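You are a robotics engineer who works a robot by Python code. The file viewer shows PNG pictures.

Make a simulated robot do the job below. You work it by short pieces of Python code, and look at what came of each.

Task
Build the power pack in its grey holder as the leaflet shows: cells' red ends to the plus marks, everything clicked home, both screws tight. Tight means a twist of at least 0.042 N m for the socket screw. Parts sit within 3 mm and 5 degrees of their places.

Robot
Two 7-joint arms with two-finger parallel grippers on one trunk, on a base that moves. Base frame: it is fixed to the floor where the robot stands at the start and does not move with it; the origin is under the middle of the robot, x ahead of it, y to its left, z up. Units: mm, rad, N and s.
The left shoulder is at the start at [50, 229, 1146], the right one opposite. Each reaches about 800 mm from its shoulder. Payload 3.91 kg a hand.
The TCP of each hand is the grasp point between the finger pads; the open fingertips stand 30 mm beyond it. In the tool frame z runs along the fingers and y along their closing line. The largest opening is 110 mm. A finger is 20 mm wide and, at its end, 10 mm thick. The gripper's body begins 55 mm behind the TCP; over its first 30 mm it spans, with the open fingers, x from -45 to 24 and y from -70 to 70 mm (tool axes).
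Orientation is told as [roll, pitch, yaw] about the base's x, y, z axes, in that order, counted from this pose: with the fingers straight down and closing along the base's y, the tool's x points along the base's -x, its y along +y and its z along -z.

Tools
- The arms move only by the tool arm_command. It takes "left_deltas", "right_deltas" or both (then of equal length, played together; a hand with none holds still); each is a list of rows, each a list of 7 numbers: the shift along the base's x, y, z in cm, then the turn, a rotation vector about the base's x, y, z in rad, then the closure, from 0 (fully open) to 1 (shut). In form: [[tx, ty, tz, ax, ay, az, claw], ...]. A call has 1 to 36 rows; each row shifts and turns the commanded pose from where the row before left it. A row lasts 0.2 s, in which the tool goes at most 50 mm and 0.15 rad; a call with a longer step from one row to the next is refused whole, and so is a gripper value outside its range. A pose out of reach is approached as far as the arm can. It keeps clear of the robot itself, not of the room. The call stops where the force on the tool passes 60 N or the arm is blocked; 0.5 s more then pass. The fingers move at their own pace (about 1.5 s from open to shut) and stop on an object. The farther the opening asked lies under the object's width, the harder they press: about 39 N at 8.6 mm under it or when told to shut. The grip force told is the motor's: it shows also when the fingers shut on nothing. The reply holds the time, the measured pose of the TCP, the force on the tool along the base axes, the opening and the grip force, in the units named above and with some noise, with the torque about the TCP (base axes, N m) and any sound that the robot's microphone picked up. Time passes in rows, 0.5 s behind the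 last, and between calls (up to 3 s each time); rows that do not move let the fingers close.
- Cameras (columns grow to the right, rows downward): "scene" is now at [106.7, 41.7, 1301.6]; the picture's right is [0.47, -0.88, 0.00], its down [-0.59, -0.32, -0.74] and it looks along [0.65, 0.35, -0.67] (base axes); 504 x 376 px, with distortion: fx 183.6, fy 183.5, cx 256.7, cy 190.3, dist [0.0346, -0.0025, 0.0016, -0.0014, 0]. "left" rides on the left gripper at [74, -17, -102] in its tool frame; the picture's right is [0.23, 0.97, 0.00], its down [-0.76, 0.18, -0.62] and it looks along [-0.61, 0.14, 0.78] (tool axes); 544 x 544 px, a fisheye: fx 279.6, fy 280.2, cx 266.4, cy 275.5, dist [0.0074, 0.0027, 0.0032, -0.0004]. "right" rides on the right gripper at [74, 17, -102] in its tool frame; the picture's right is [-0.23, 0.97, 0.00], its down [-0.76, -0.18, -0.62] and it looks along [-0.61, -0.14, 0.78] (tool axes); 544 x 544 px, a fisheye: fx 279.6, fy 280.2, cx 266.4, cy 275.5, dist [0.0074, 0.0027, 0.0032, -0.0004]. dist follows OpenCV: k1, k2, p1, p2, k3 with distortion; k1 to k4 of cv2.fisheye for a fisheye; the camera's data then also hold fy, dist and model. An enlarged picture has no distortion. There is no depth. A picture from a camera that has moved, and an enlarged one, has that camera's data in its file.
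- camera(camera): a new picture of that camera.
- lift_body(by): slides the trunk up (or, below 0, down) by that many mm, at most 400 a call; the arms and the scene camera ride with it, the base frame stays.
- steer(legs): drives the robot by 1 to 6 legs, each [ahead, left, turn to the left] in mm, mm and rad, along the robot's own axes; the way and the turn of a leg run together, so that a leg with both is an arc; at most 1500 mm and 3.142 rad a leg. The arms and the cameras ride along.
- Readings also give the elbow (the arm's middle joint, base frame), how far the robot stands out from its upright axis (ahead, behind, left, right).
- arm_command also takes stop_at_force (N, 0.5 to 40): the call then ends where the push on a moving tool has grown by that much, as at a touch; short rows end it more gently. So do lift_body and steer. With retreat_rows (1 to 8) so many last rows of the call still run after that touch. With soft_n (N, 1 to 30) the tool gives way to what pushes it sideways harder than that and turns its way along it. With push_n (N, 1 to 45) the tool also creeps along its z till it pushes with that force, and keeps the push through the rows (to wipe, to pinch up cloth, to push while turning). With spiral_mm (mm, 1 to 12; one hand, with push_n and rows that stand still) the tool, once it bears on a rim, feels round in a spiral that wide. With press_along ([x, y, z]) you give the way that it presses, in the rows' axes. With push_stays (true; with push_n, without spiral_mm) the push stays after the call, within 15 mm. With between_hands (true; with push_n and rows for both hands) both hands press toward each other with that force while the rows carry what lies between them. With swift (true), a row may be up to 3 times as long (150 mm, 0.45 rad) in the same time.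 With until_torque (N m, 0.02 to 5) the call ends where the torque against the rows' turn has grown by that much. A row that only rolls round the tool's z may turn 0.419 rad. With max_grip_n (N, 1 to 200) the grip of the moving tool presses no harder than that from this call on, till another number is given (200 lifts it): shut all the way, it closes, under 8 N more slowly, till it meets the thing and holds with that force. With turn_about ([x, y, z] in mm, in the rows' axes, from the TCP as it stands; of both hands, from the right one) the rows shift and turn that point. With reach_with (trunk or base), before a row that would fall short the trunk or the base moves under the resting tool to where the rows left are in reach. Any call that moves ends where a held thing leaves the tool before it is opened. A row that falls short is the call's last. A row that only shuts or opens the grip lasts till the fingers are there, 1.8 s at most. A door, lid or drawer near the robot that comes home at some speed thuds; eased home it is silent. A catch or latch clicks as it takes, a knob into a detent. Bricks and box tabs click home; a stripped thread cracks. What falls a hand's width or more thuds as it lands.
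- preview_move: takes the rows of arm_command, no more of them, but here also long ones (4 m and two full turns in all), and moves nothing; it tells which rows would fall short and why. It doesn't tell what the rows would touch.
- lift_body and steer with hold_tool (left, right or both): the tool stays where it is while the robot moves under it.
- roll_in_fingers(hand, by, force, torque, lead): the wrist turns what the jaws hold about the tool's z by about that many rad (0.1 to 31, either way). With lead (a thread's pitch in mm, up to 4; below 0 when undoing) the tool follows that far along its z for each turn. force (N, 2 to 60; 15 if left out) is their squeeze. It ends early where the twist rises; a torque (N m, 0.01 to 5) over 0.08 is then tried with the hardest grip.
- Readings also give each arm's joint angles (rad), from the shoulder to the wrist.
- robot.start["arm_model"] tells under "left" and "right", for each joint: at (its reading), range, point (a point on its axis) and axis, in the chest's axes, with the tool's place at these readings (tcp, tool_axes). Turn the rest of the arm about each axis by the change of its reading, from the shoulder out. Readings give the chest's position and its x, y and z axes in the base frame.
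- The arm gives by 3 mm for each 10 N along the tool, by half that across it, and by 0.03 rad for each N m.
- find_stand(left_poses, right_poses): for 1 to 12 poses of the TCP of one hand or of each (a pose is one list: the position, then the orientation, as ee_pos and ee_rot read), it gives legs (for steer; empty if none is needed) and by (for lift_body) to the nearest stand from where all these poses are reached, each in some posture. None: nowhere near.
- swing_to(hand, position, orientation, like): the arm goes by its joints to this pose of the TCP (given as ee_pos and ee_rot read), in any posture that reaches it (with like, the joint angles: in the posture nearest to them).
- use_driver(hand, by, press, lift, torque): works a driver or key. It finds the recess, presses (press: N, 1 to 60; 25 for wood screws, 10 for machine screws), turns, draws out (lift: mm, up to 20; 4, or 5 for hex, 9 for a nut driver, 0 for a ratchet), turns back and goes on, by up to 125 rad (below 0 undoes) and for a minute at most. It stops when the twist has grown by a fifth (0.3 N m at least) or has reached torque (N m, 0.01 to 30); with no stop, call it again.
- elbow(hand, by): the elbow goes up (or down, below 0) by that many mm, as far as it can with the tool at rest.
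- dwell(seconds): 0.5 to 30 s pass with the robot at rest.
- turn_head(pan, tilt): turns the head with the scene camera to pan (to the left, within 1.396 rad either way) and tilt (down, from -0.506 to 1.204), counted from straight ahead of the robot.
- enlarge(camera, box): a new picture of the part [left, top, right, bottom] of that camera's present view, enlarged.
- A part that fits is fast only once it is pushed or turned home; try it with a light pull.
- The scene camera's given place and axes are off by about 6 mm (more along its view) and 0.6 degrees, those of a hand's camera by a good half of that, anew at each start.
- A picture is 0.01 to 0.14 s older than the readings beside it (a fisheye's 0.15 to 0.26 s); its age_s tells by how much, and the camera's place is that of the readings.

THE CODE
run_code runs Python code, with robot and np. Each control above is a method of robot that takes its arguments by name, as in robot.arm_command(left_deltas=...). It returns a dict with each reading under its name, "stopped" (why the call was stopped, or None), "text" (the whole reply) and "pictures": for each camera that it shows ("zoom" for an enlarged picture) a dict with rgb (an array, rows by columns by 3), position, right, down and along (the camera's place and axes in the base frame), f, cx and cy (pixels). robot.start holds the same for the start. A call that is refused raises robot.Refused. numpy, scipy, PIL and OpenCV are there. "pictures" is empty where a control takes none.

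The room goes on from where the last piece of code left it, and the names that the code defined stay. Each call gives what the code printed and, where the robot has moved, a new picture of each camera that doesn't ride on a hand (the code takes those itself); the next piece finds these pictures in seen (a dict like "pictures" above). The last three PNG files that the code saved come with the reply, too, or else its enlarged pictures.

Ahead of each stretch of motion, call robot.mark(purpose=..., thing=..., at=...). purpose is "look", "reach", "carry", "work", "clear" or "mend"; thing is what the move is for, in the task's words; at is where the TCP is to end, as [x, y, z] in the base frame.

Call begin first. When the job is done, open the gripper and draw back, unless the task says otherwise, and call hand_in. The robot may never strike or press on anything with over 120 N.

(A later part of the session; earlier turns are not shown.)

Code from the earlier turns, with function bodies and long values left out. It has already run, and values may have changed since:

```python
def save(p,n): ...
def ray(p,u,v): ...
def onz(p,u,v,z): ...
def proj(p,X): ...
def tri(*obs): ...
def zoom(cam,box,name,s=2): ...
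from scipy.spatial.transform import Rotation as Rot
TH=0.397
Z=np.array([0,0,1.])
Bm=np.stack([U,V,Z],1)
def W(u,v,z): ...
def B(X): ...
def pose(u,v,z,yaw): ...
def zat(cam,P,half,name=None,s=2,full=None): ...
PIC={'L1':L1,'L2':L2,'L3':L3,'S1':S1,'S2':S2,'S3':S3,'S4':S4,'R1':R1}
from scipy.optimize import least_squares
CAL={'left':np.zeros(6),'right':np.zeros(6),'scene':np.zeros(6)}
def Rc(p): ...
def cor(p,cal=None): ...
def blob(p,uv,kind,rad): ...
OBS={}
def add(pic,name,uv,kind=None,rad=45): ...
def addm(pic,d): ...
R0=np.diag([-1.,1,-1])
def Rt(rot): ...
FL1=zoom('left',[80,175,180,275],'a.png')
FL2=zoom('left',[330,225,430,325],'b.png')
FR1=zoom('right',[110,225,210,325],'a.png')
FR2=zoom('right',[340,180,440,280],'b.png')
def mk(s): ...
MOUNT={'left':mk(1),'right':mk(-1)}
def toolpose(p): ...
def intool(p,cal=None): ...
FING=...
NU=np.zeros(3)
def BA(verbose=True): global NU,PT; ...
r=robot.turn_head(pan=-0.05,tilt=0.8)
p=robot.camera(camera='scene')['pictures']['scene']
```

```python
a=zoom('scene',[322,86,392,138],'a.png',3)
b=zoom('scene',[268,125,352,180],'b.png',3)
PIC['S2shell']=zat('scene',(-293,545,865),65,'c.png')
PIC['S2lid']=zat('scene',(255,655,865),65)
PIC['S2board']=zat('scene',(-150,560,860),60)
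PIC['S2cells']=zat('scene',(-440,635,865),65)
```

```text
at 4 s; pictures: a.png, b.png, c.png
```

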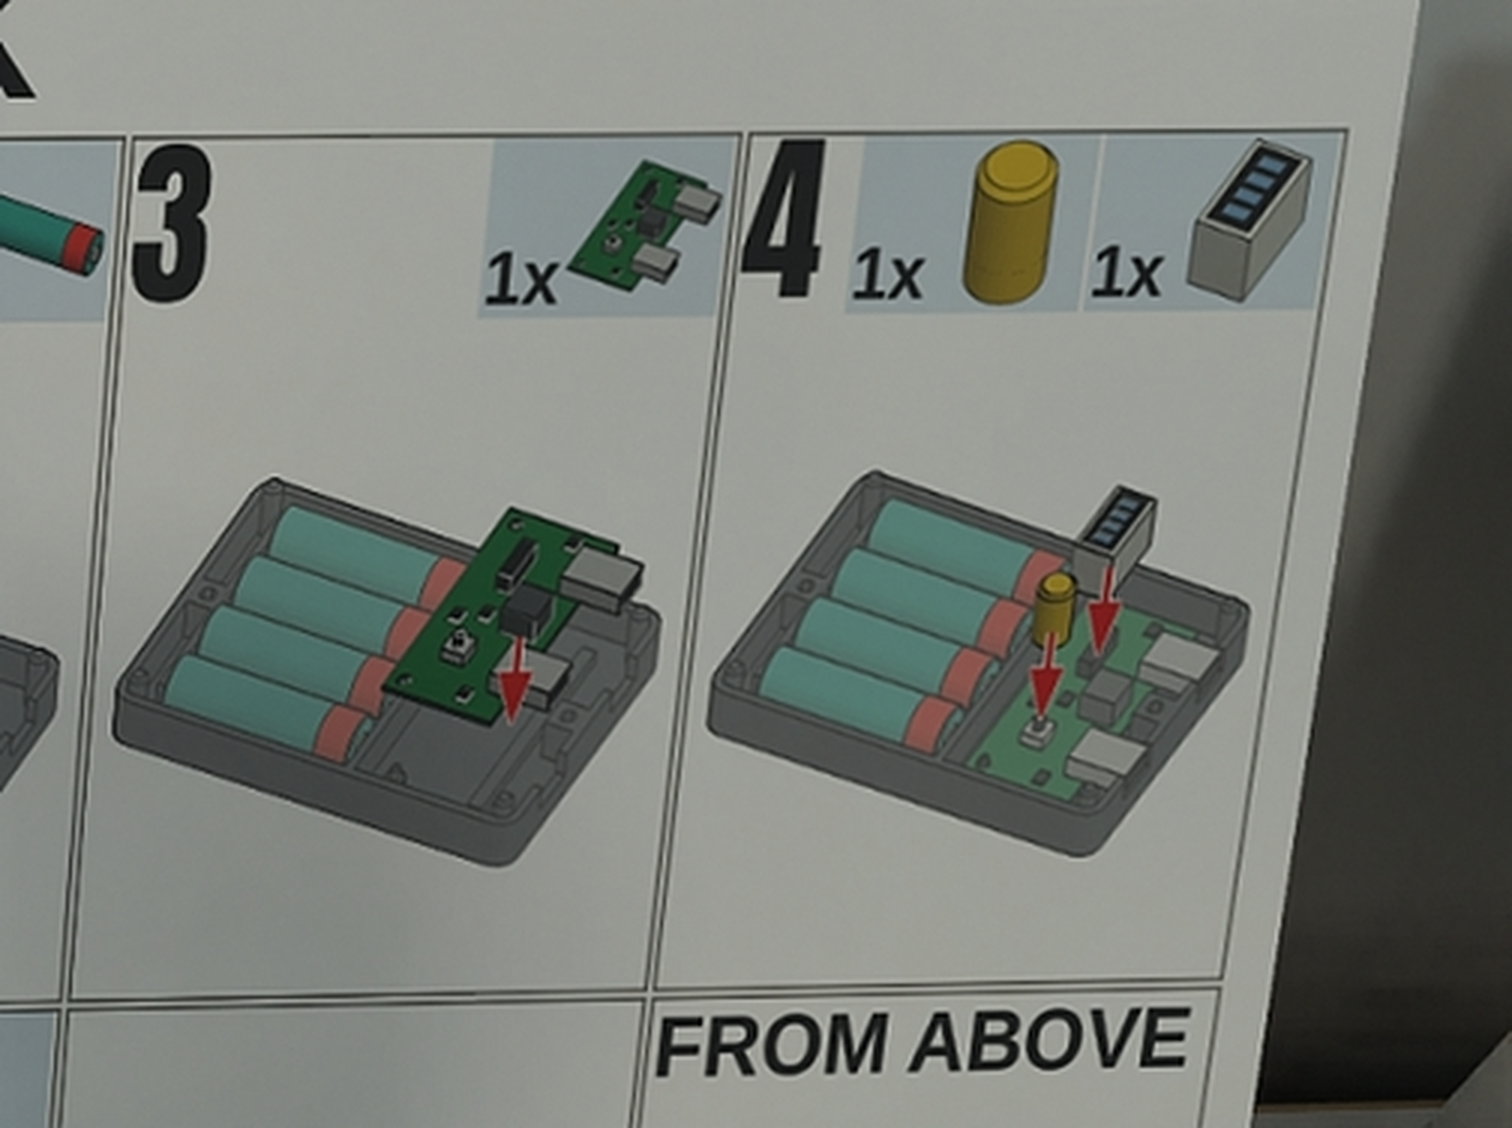

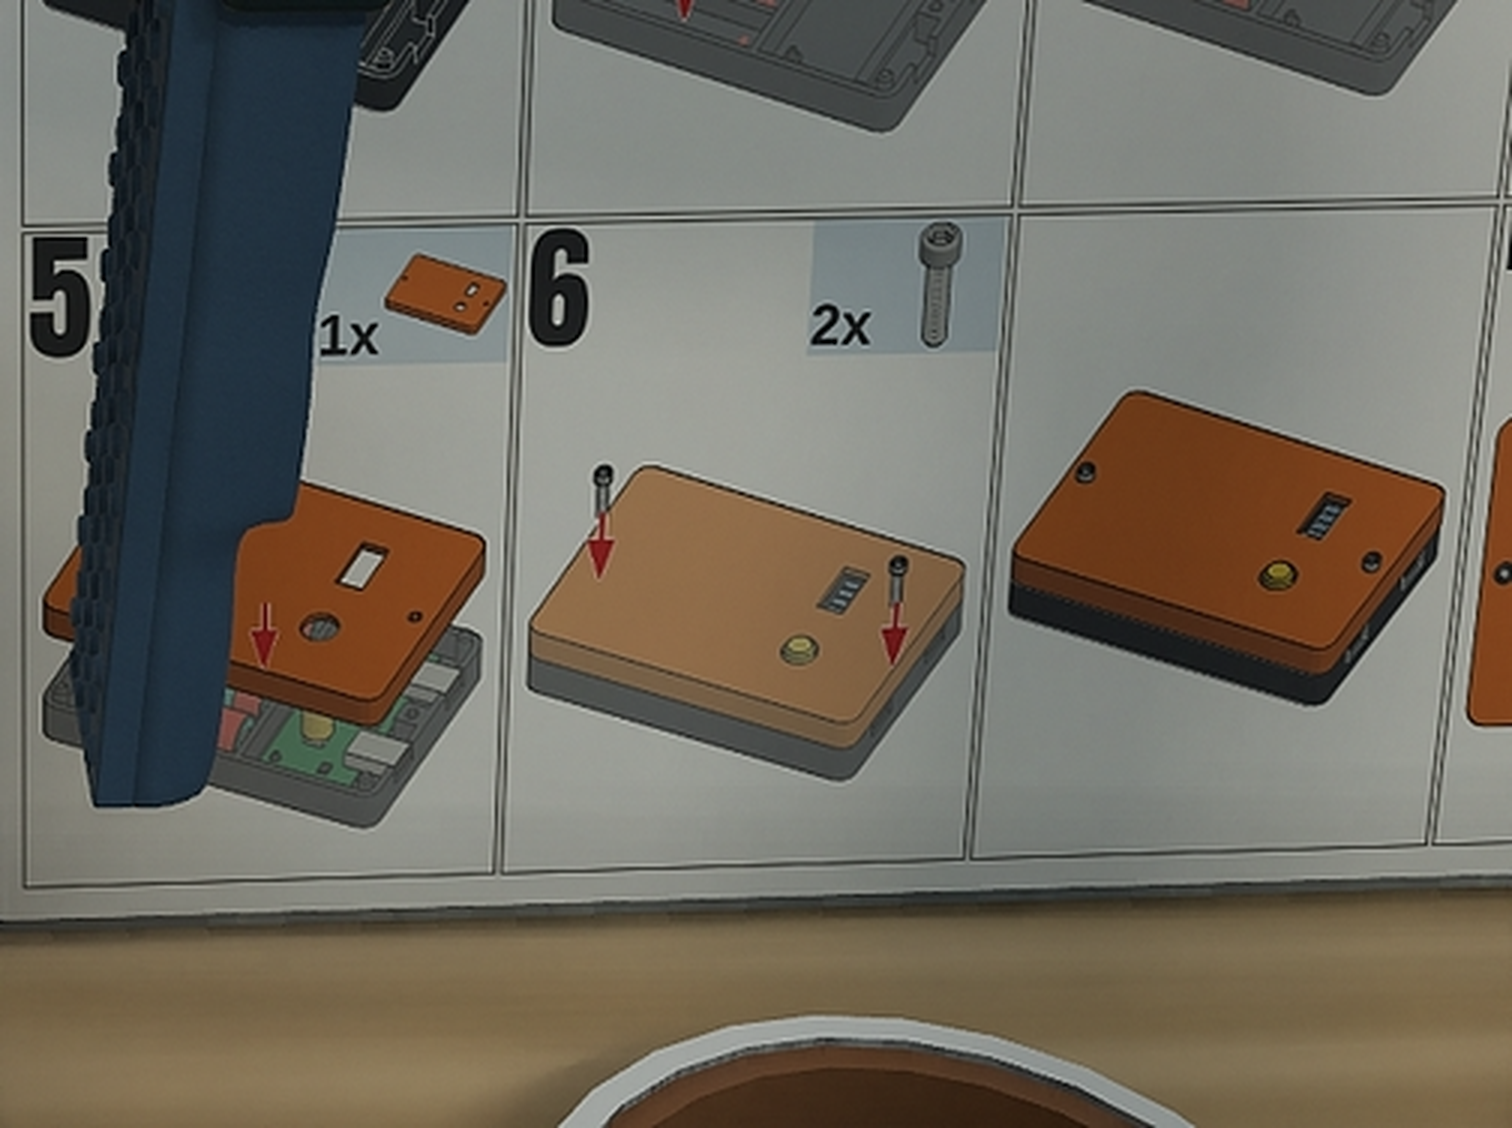

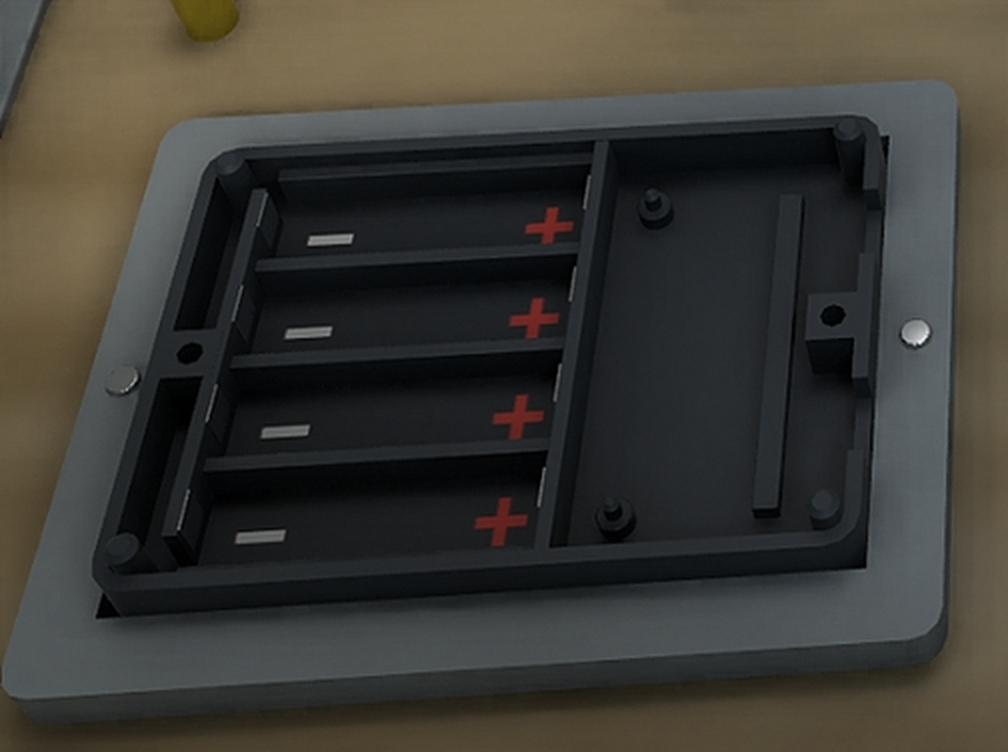

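```python
addm('S2shell',{'+0':(500,521),'+1':(518,417),'+2':(534,318),'-0':(260,537),'-1':(285,431),'-2':(308,332),'-3':(330,239),'holeL':(189,353),'holeR':(833,315),'hsL':(121,379),'hsR':(915,331),'postNL':(119,545),'postNR':(823,501),'postFR':(847,127),'postFL':(230,162),'pinN':(613,502),'pinF':(654,194),
 'cp0':(541,487),'cp1':(558,383),'cp2':(573,284),'cp3':(587,192),'cm0':(184,510),'cm1':(212,403),'cm2':(238,302),'cm3':(262,209)})
addm('R1shell',{'cp0':(444,487),'cp1':(452,619),'cp2':(460,741),'cp3':(467,855),'cm0':(826,373),'cm1':(818,512),'cm2':(812,642),'cm3':(806,765)})
addm('L1shell',{'cp0':(467,449),'cp1':(511,569),'cp2':(551,678),'cp3':(588,775)})
addm('L1',{'cp0':(476,462),'cp1':(487,564),'cp2':(497,658),'cp3':(507,746),'cm0':(848,397),'cm1':(844,503)})
addm('L3',{'e0':(260,460),'e1':(227,615)});addm('S2',{'e0':(587,373),'e1':(648,296),'e2':(702,224),'e3':(752,156)});addm('FR2',{'e1':(1024,78),'e2':(987,293),'e3':(956,488)})
FING[0]=(FL1,-1,110,(853,377),(862,662))
BA()
save(PIC['S2cells'],'a.png');save(PIC['S2board'],'b.png');save(PIC['S2lid'],'c.png')
```

```text
cost 81.6 nu [-0.239  0.035 -0.13 ] [0.101 0.499 0.502]
left [ 3.332 -2.648  8.579 -5.987 -2.229 -3.929] +- [0.201 0.387 1.323 1.814 1.168 0.346]
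right [-1.28  -0.851 -1.26  -1.594  4.752  6.725] +- [0.19  0.38  1.404 1.553 1.019 0.534]
scene [  2.689  -4.086  -2.496   6.586   3.834 -15.581] +- [0.644 0.789 1.372 1.627 1.103 1.198]
[[1.1, 1.5, 2.0, -1.3], [1.1, -1.0, -1.5, 0.1], [-2.4, 0.8, -0.6, 2.4], [0.2, -0.4, -0.1, -1.5]]
{'L1': 0.93, 'R1shell': 0.78, 'L1shell': 0.64, 'S1': 0.84, 'L2': 0.39, 'R1board': 0.46, 'S3': 0.84, 'FR2': 0.72, 'S2shell': 0.86, 'L3': 1.65, 'S2': 0.34}
[('S2shell', 'postNL', [2.9, 2.3])]
+0 [-291.49  515.49  857.97]
+1 [-292.31  537.64  858.16]
+2 [-293.15  559.78  858.38]
+3 [-293.96  581.97  858.6 ]
-0 [-336.45  513.75  857.99]
-1 [-337.34  535.92  857.93]
-2 [-338.21  558.06  857.96]
-3 [-339.4   580.53  857.36]
bFL [-176.85  561.17  852.44]
bFR [-139.1   560.47  852.91]
bNL [-178.13  481.43  851.84]
bNR [-140.33  480.93  851.96]
bhF [-172.07  555.9   852.6 ]
bhN [-173.    486.3   852.09]
cap [-383.62  645.53  868.14]
cm0 [-347.18  513.51  869.88]
cm1 [-347.74  535.26  870.33]
cm2 [-348.37  557.18  871.13]
cm3 [-350.18  580.49  869.07]
cp0 [-281.4   515.82  869.98]
cp1 [-282.11  537.84  870.22]
cp2 [-282.88  559.82  870.62]
cp3 [-283.67  581.68  870.94]
disp [-270.04  663.5   867.21]
e0 [-425.83  584.82  865.51]
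e1 [-428.3   624.12  863.74]
e2 [-429.93  662.38  864.12]
e3 [-431.87  701.34  864.25]
holeL [-354.89  546.28  870.8 ]
holeR [-230.26  550.79  870.99]
hsL [-370.38  545.6   862.56]
hsR [-214.79  551.65  862.45]
pinF [-271.22  583.37  866.78]
pinN [-269.16  514.64  865.32]
postFL [-356.99  588.31  874.96]
postFR [-230.62  592.72  875.29]
postNL [-354.17  503.93  874.36]
postNR [-227.53  508.58  874.61]
scrL [-151.19  603.46  876.07]
scrR [-119.4   604.44  876.44]
sw [-162.87  502.05  860.64]
uF1 [-126.14  535.61  859.6 ]
uF2 [-146.05  536.14  858.81]
uF3 [-146.01  549.35  859.67]
uF4 [-125.84  548.76  860.25]
uN1 [-126.31  492.1   858.26]
uN2 [-146.38  492.3   858.35]
uN3 [-146.51  505.51  859.49]
uN4 [-126.25  505.26  859.29]
at 4 s; pictures: a.png, b.png, c.png
```

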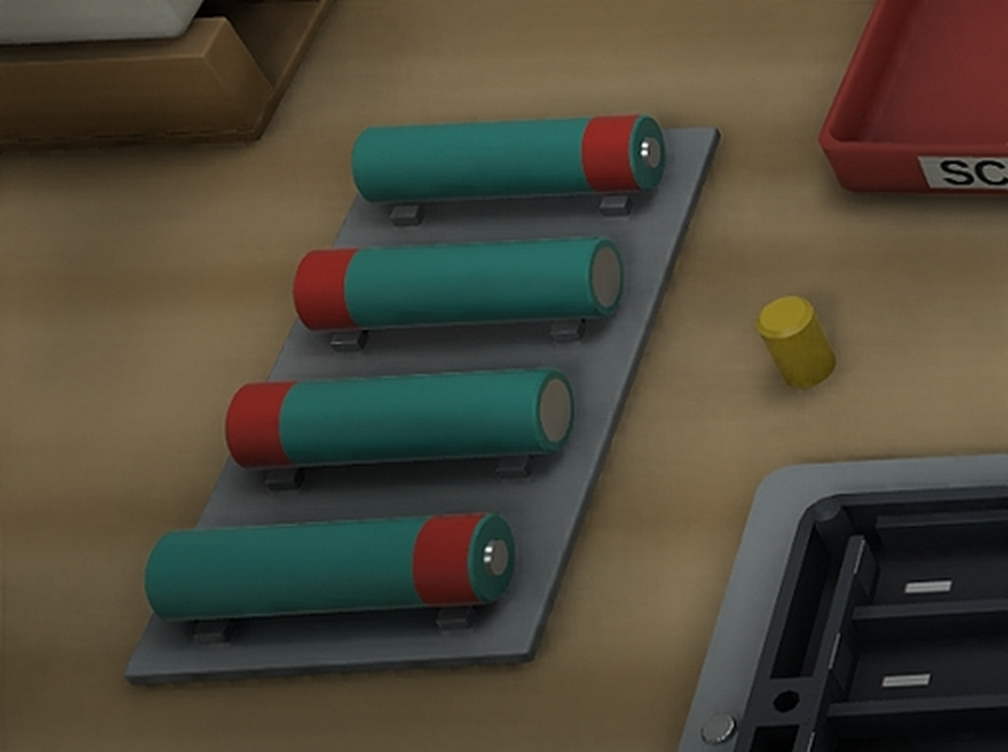

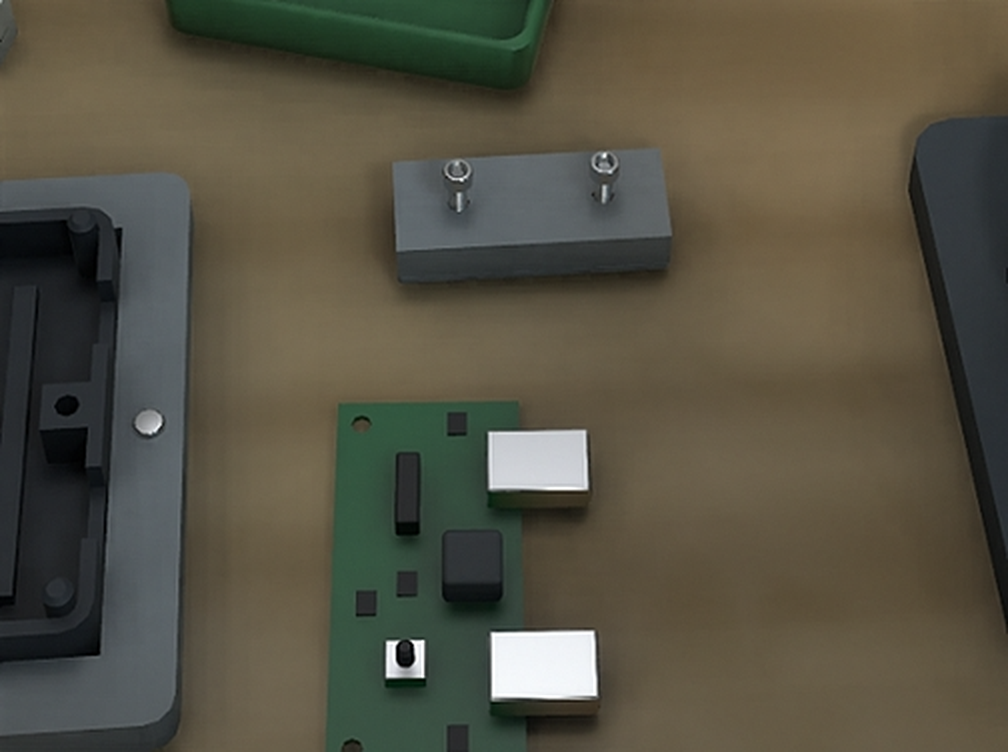

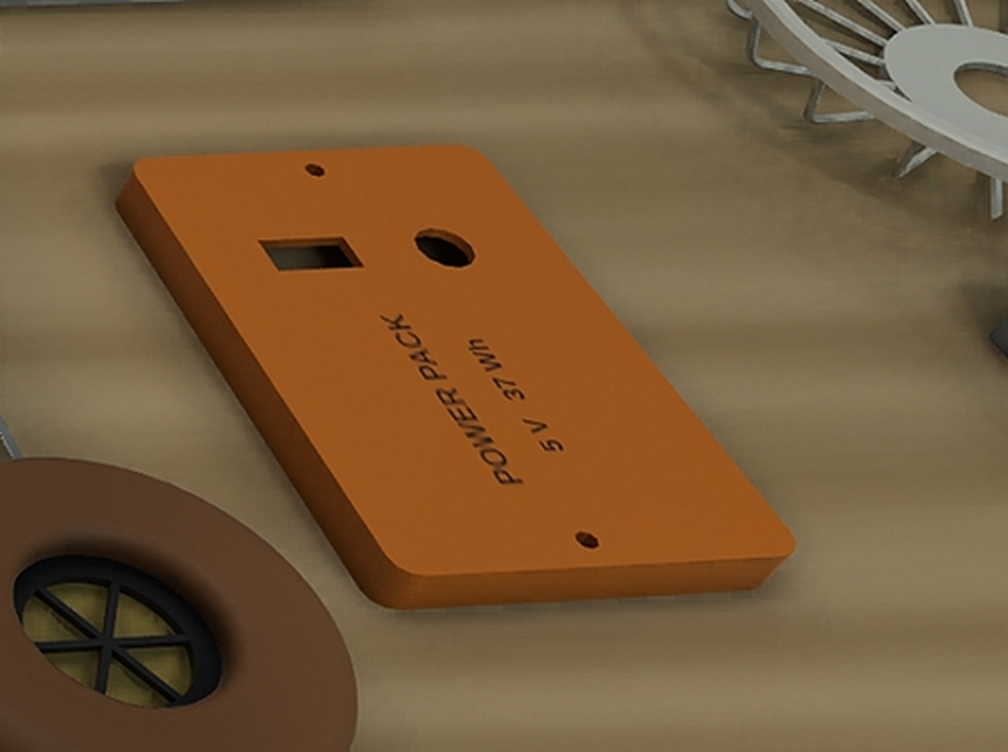

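```python
def cam(h):
    p=dict(robot.camera(camera=h)['pictures'][h]); p['cam']=h; return p
YAW={'left':0.,'right':0.}; OPEN={'left':110.,'right':110.}
def cur(h):
    t,R=toolpose(cam(h)); M=Bm.T@R@R0.T@Rot.from_rotvec([0,0,-TH]).as_matrix()@Bm   # turn in bench axes
    y=np.arctan2(M[1,0]-M[0,1],M[0,0]+M[1,1]); y+=2*np.pi*round((YAW[h]-y)/(2*np.pi))
    tilt=Rot.from_matrix(M@Rot.from_rotvec([0,0,-y]).as_matrix()).as_rotvec()[:2]
    return np.array([*B(t),y,OPEN[h],*tilt])
def plan(h,wps,v=42.,w=0.14,n=None,smooth=2.0,start=None):
    s=cur(h) if start is None else start
    P=[s]+[np.array(list(x)+[0,0][:7-len(x)],float) for x in wps]
    T=[0]
    for a,b in zip(P,P[1:]): T.append(T[-1]+max(np.linalg.norm(b[:3]-a[:3])/v,np.linalg.norm((b-a)[[3,5,6]])/w,1e-3))
    T=np.array(T); P=np.array(P); N=int(np.ceil(T[-1]+smooth-1e-6))
    if n: N=max(N,n)
    T=T*(N-smooth)/T[-1]
    S=[]
    for i in range(N+1):
        ts=np.linspace(i-smooth,i,21); S.append([np.interp(ts,T,P[:,k]).mean() for k in range(7)])
    S=np.array(S); rows=[]
    Rs=[Rot.from_rotvec(W(x[5],x[6],0))*Rot.from_rotvec([0,0,x[3]]) for x in S]
    for i in range(1,N+1):
        rows.append([float(x) for x in [*(W(*(S[i,:3]-S[i-1,:3]))/10),*(Rs[i]*Rs[i-1].inv()).as_rotvec(),np.clip(1-S[i,4]/110,0,1)]])
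    return rows,P[-1]
LOG=[]
def rep(r,h):
    c=cur(h); LOG.append((h,c,B(r[h+'_ee_pos']),r[h+'_ee_rot']))
    known=('time_s','left_','right_','trunk','robot x','stands','chest','head')
    print(h,'t',r['time_s'],'pose',c[:3].round(2),'yaw %.4f'%c[3],'tilt',(c[5:]*1e3).round(1),'F',B(r[h+'_ft_force']).round(1),'T',B(r[h+'_wrist_torque']).round(2),'w',r[h+'_grip_width'],'g',r[h+'_grasp_force'],'q',np.round(r[h+'_joint angles'],2),'stop',r['stopped'],[l for l in r['text'].split('\n') if not l.startswith(known) or 'mean' in l])
    return c
def go(h,wps,v=42.,w=0.14,n=None,smooth=2.0,hold=0,**kw):
    global r
    rows,end=plan(h,wps,v,w,n,smooth); rows+=[[0]*6+[rows[-1][6]]]*hold
    r=robot.arm_command(**{h+'_deltas':rows},**kw); YAW[h]=end[3]; OPEN[h]=end[4]; return rep(r,h)
def grip(h,wd,n=1,**kw):
    global r
    r=robot.arm_command(**{h+'_deltas':[[0]*6+[float(np.clip(1-wd/110,0,1))]]*n},**kw); OPEN[h]=wd; return rep(r,h)
def mark(p,t,P): robot.mark(purpose=p,thing=t,at=[round(float(x),1) for x in W(*P[:3])])
print(cur('left'),cur('right'))
tl=[-458.5,583.5,945,0.035,80]; tr=[110,610,1005,0.03,110]
rr,_=plan('right',[tr]); rl,_=plan('left',[[-470,565,990,0.035,85],tl],n=len(rr))
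print(len(rl),len(rr),robot.preview_move(left_deltas=rl,right_deltas=rr)['text'])
mark('reach','cell',tl)
r=robot.arm_command(left_deltas=rl,right_deltas=rr); OPEN['left']=80
rep(r,'left');rep(r,'right')
PIC['L2cells']=zat('left',(-458,600,865),48,'a.png')
PIC['L2shell']=zat('left',(-300,548,865),60,'b.png')
PIC['R2shell']=zat('right',(-290,548,865),62,'c.png')
```

```text
[-542.042  459.005 1067.07     0.007  110.      -0.       0.   ] [-170.343  522.193 1153.566    0.006  110.      -0.      -0.   ]
10 10 every row is in reach
left t 6.2 pose [-458.95  584.98  945.15] yaw 0.0304 tilt [1.7 0.9] F [-0.3  0.4  0.2] T [-0.01  0.   -0.01] w 79.4 g 0.1 q [-0.76  2.3   0.47  1.96  1.94 -1.02  0.75] stop None ["left joints allow a turn about the tool's z of: [3.84, -2.443]", "right joints allow a turn about the tool's z of: [5.411, -0.698]"]
right t 6.2 pose [ 110.41  609.92 1003.39] yaw 0.0249 tilt [-0.7  3.9] F [-0.   0.8  0. ] T [-0.   -0.01  0.  ] w 109.8 g 0.1 q [ 1.99  1.   -1.95  1.87 -1.36  1.48 -2.33] stop None ["left joints allow a turn about the tool's z of: [3.84, -2.443]", "right joints allow a turn about the tool's z of: [5.411, -0.698]"]
at 6 s; pictures: scene, a.png, b.png, c.png
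```

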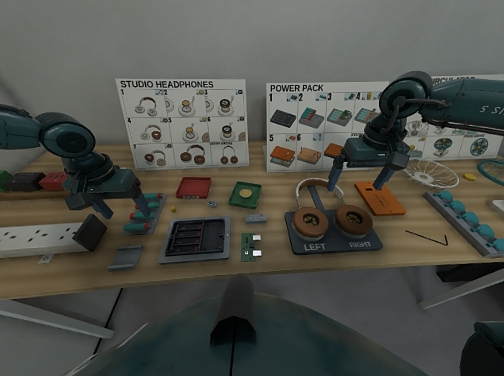

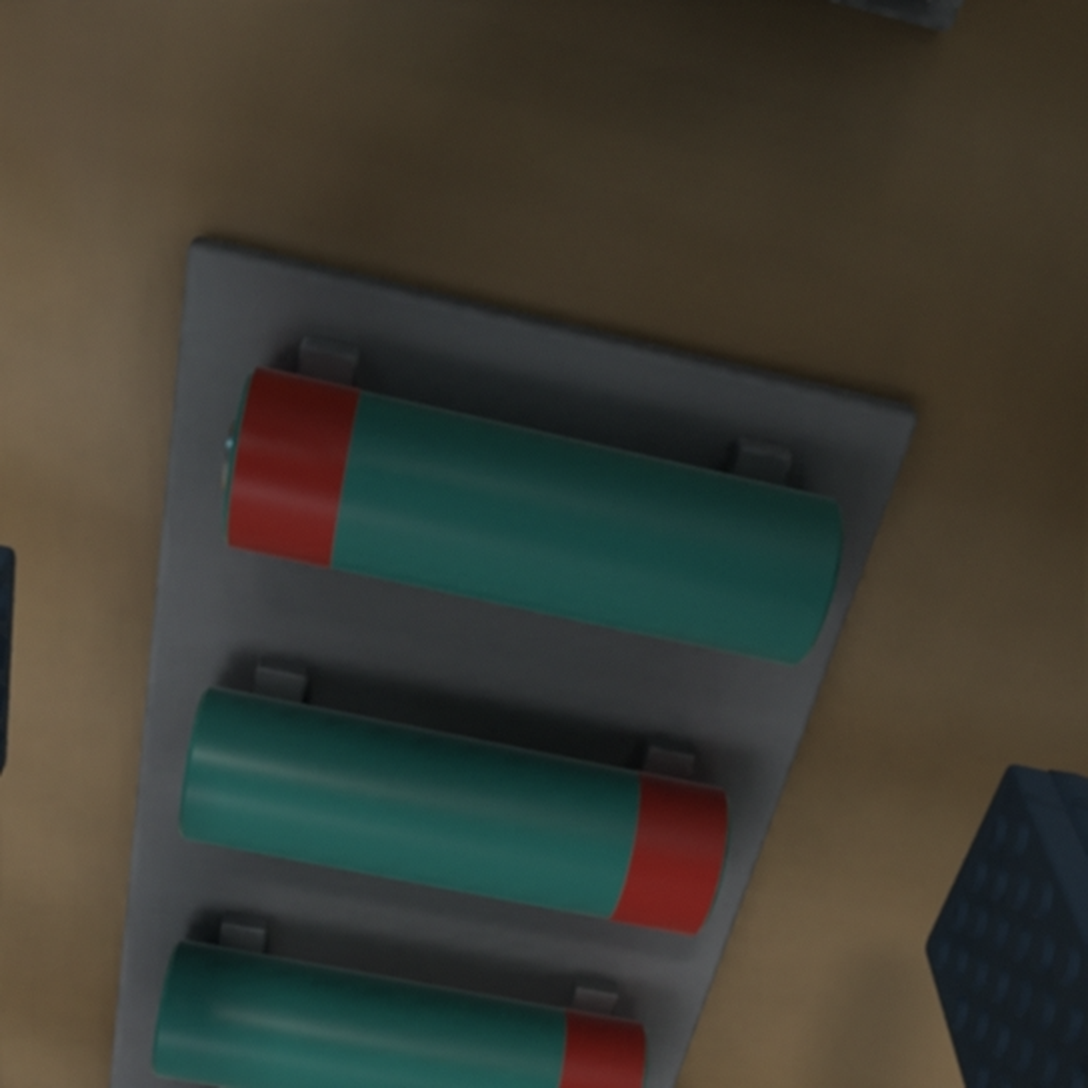

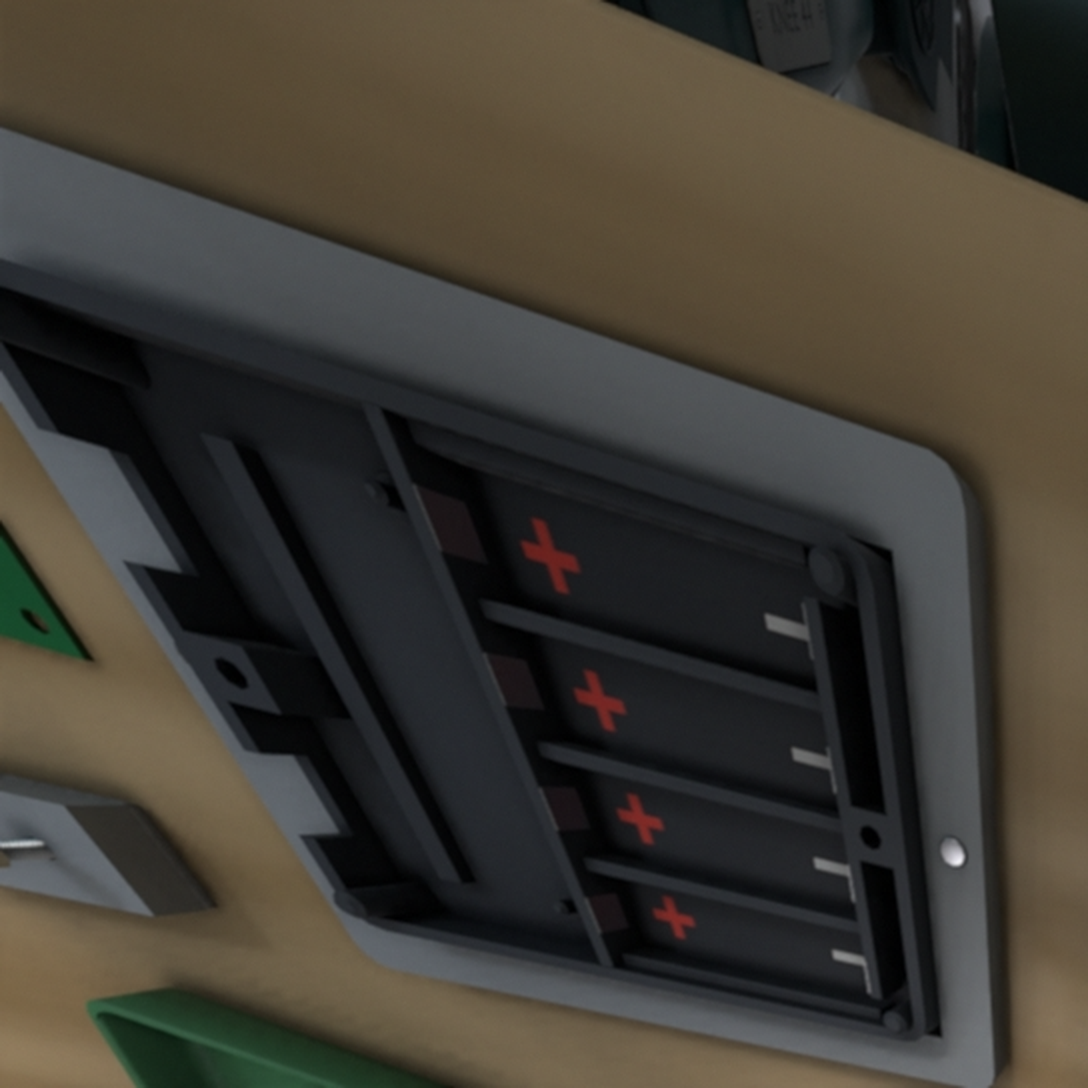

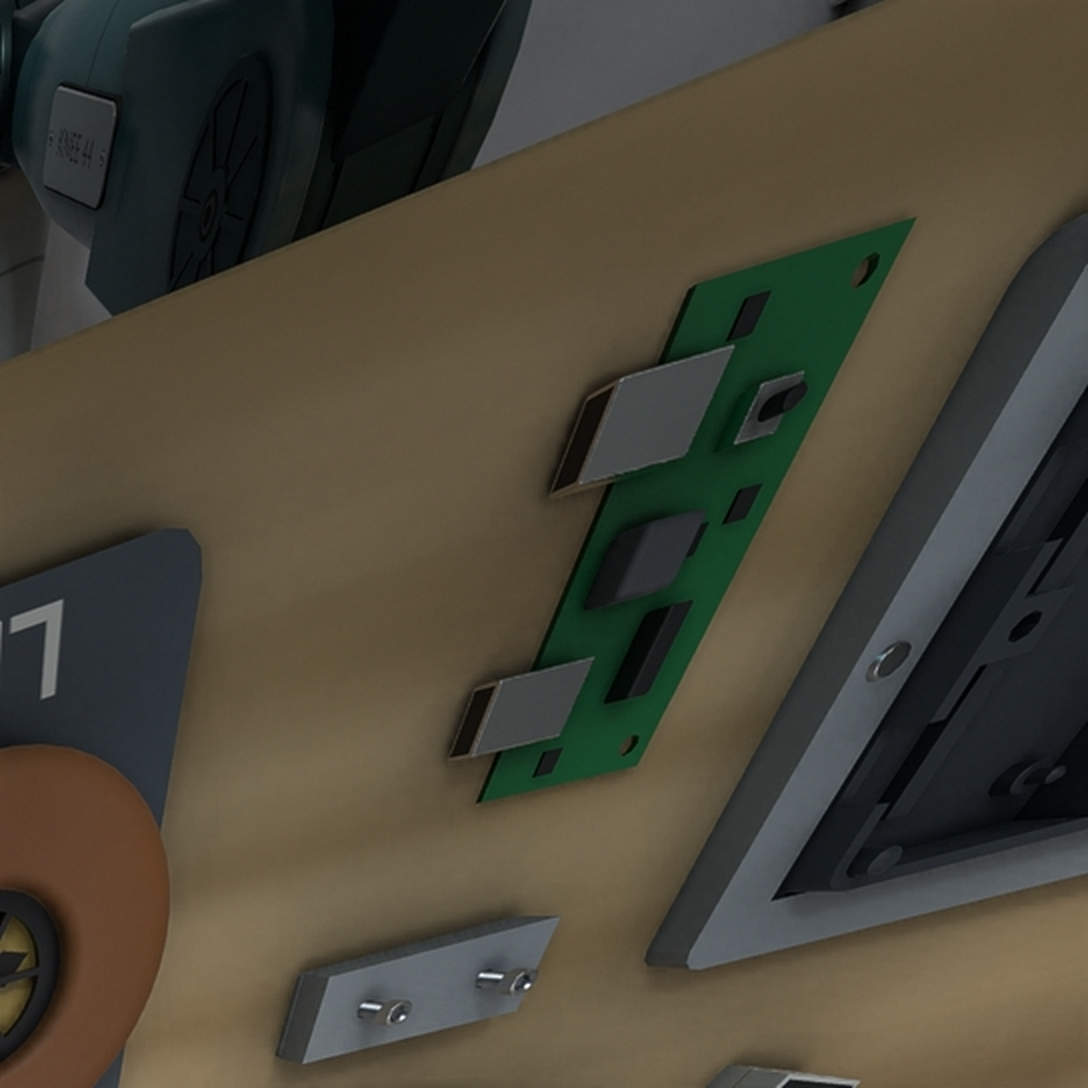

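```python
print(cur('left').round(4).tolist(),cur('right').round(4).tolist())
old=PIC['L2shell']
PIC['L2shellb']=zat('left',(-300,548,865),60)
for n,uv in {'+0':(551,556),'+1':(600,700),'+2':(641,818),'+3':(674,917)}.items():
    b1=blob(old,uv,'red',50);b2=blob(PIC['L2shellb'],uv,'red',50)
    print(n,b1,b2,B(onz(cor(old),*b1,858.2)),B(onz(cor(PIC['L2shellb']),*b2,858.2)),PT[n])
print(old['age_s'],PIC['L2shellb']['age_s'])
FL3=zoom('left',[125,170,365,310],'a.png'); FL3['cam']='left'
```

```text
[-458.951, 584.9823, 945.1465, 0.0304, 80.0, 0.0017, 0.0009] [110.4139, 609.9169, 1003.3888, 0.0249, 110.0, -0.0007, 0.0039]
+0 (np.float64(549.85), np.float64(555.79)) (np.float64(549.81), np.float64(555.69)) [-295.733  516.389  858.2  ] [-295.731  516.376  858.2  ] [-291.487  515.492  857.968]
+1 (np.float64(599.46), np.float64(700.64)) (np.float64(599.49), np.float64(700.62)) [-296.371  538.233  858.2  ] [-296.379  538.228  858.2  ] [-292.312  537.642  858.165]
+2 (np.float64(639.99), np.float64(818.88)) (np.float64(640.03), np.float64(818.98)) [-297.018  560.106  858.2  ] [-297.02   560.127  858.2  ] [-293.149  559.777  858.376]
+3 (np.float64(673.88), np.float64(917.59)) (np.float64(673.82), np.float64(917.59)) [-297.683  582.095  858.2  ] [-297.667  582.1    858.2  ] [-293.962  581.966  858.597]
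0.178 0.178
at 6 s; pictures: a.png
```

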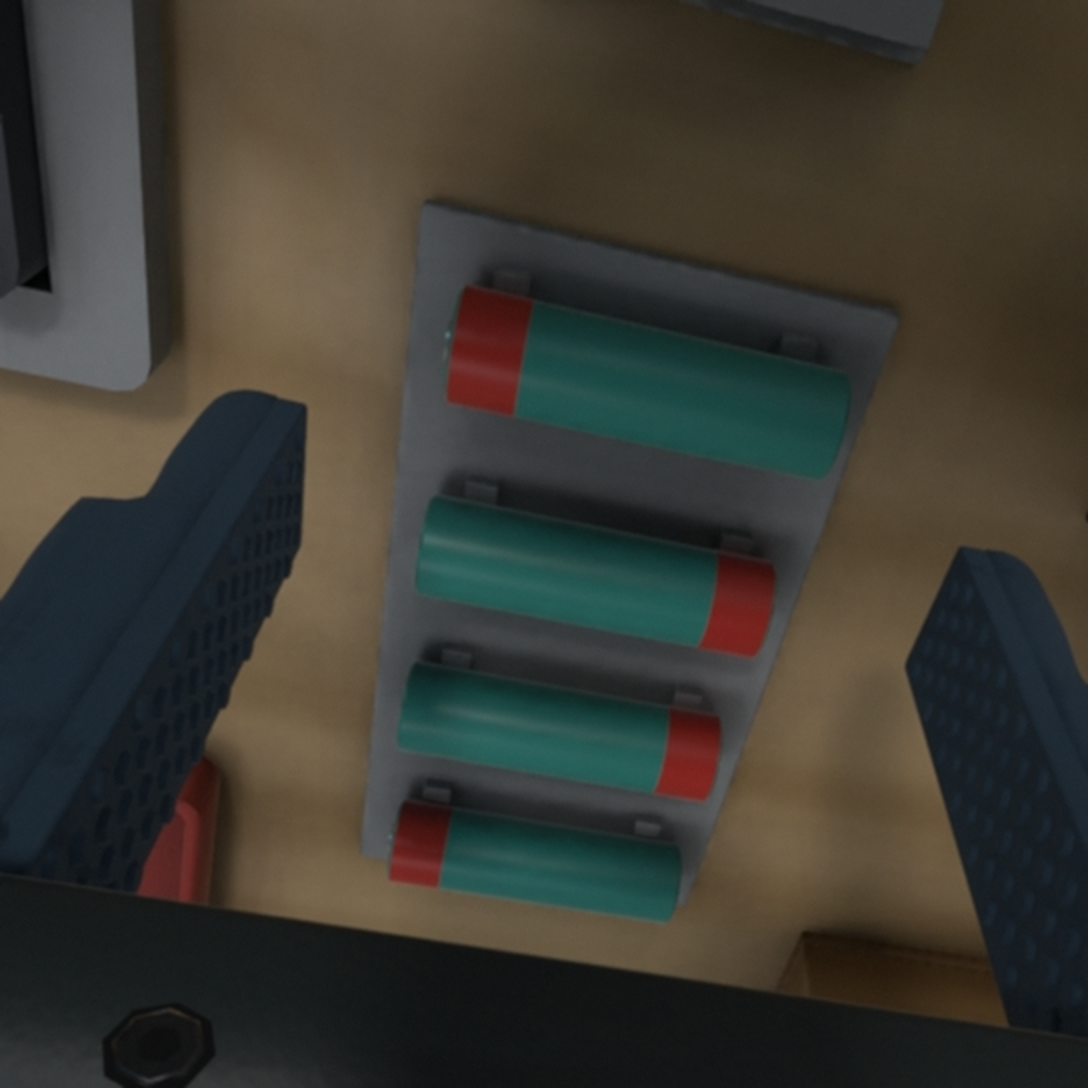

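```python
r=robot.dwell(seconds=0.5); rep(r,'left');rep(r,'right')
PIC['L2shellb']=zat('left',(-300,548,865),60)
for n,uv in {'+0':(551,556),'+1':(600,700),'+2':(641,818),'+3':(674,917)}.items():
    b2=blob(PIC['L2shellb'],uv,'red',50)
    print(n,b2,B(onz(cor(PIC['L2shellb']),*b2,858.2)),PT[n])
save(PIC['L2shellb'],'a.png')
PIC['L2cells']=zoom('left',[125,170,365,310],'b.png'); PIC['L2cells']['cam']='left'
PIC['R2board']=zat('right',(-290,548,865),62,'c.png')
```

```text
left t 6.7 pose [-459.12  584.78  945.37] yaw 0.0302 tilt [2.1 0.6] F [ 1.2  0.3 -0.2] T [-0.01  0.01  0.03] w 79.4 g 0.1 q [-0.76  2.3   0.47  1.96  1.94 -1.02  0.75] stop None ['left_mean force: [0.07, -0.04, -0.22]', 'right_mean force: [0.17, 0.03, -0.44]']
right t 6.7 pose [ 110.92  610.84 1004.56] yaw 0.0230 tilt [-2.2  4.8] F [-0.7 -0.4  0. ] T [-0.    0.02  0.  ] w 109.8 g 0.0 q [ 1.99  0.99 -1.95  1.87 -1.36  1.48 -2.33] stop None ['left_mean force: [0.07, -0.04, -0.22]', 'right_mean force: [0.17, 0.03, -0.44]']
+0 (np.float64(549.01), np.float64(551.37)) [-295.793  515.569  858.2  ] [-291.487  515.492  857.968]
+1 (np.float64(599.05), np.float64(696.98)) [-296.474  537.414  858.2  ] [-292.312  537.642  858.165]
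+2 (np.float64(639.95), np.float64(815.9)) [-297.165  559.313  858.2  ] [-293.149  559.777  858.376]
+3 (np.float64(673.86), np.float64(914.71)) [-297.836  581.238  858.2  ] [-293.962  581.966  858.597]
at 7 s; pictures: scene, a.png, b.png, c.png
```

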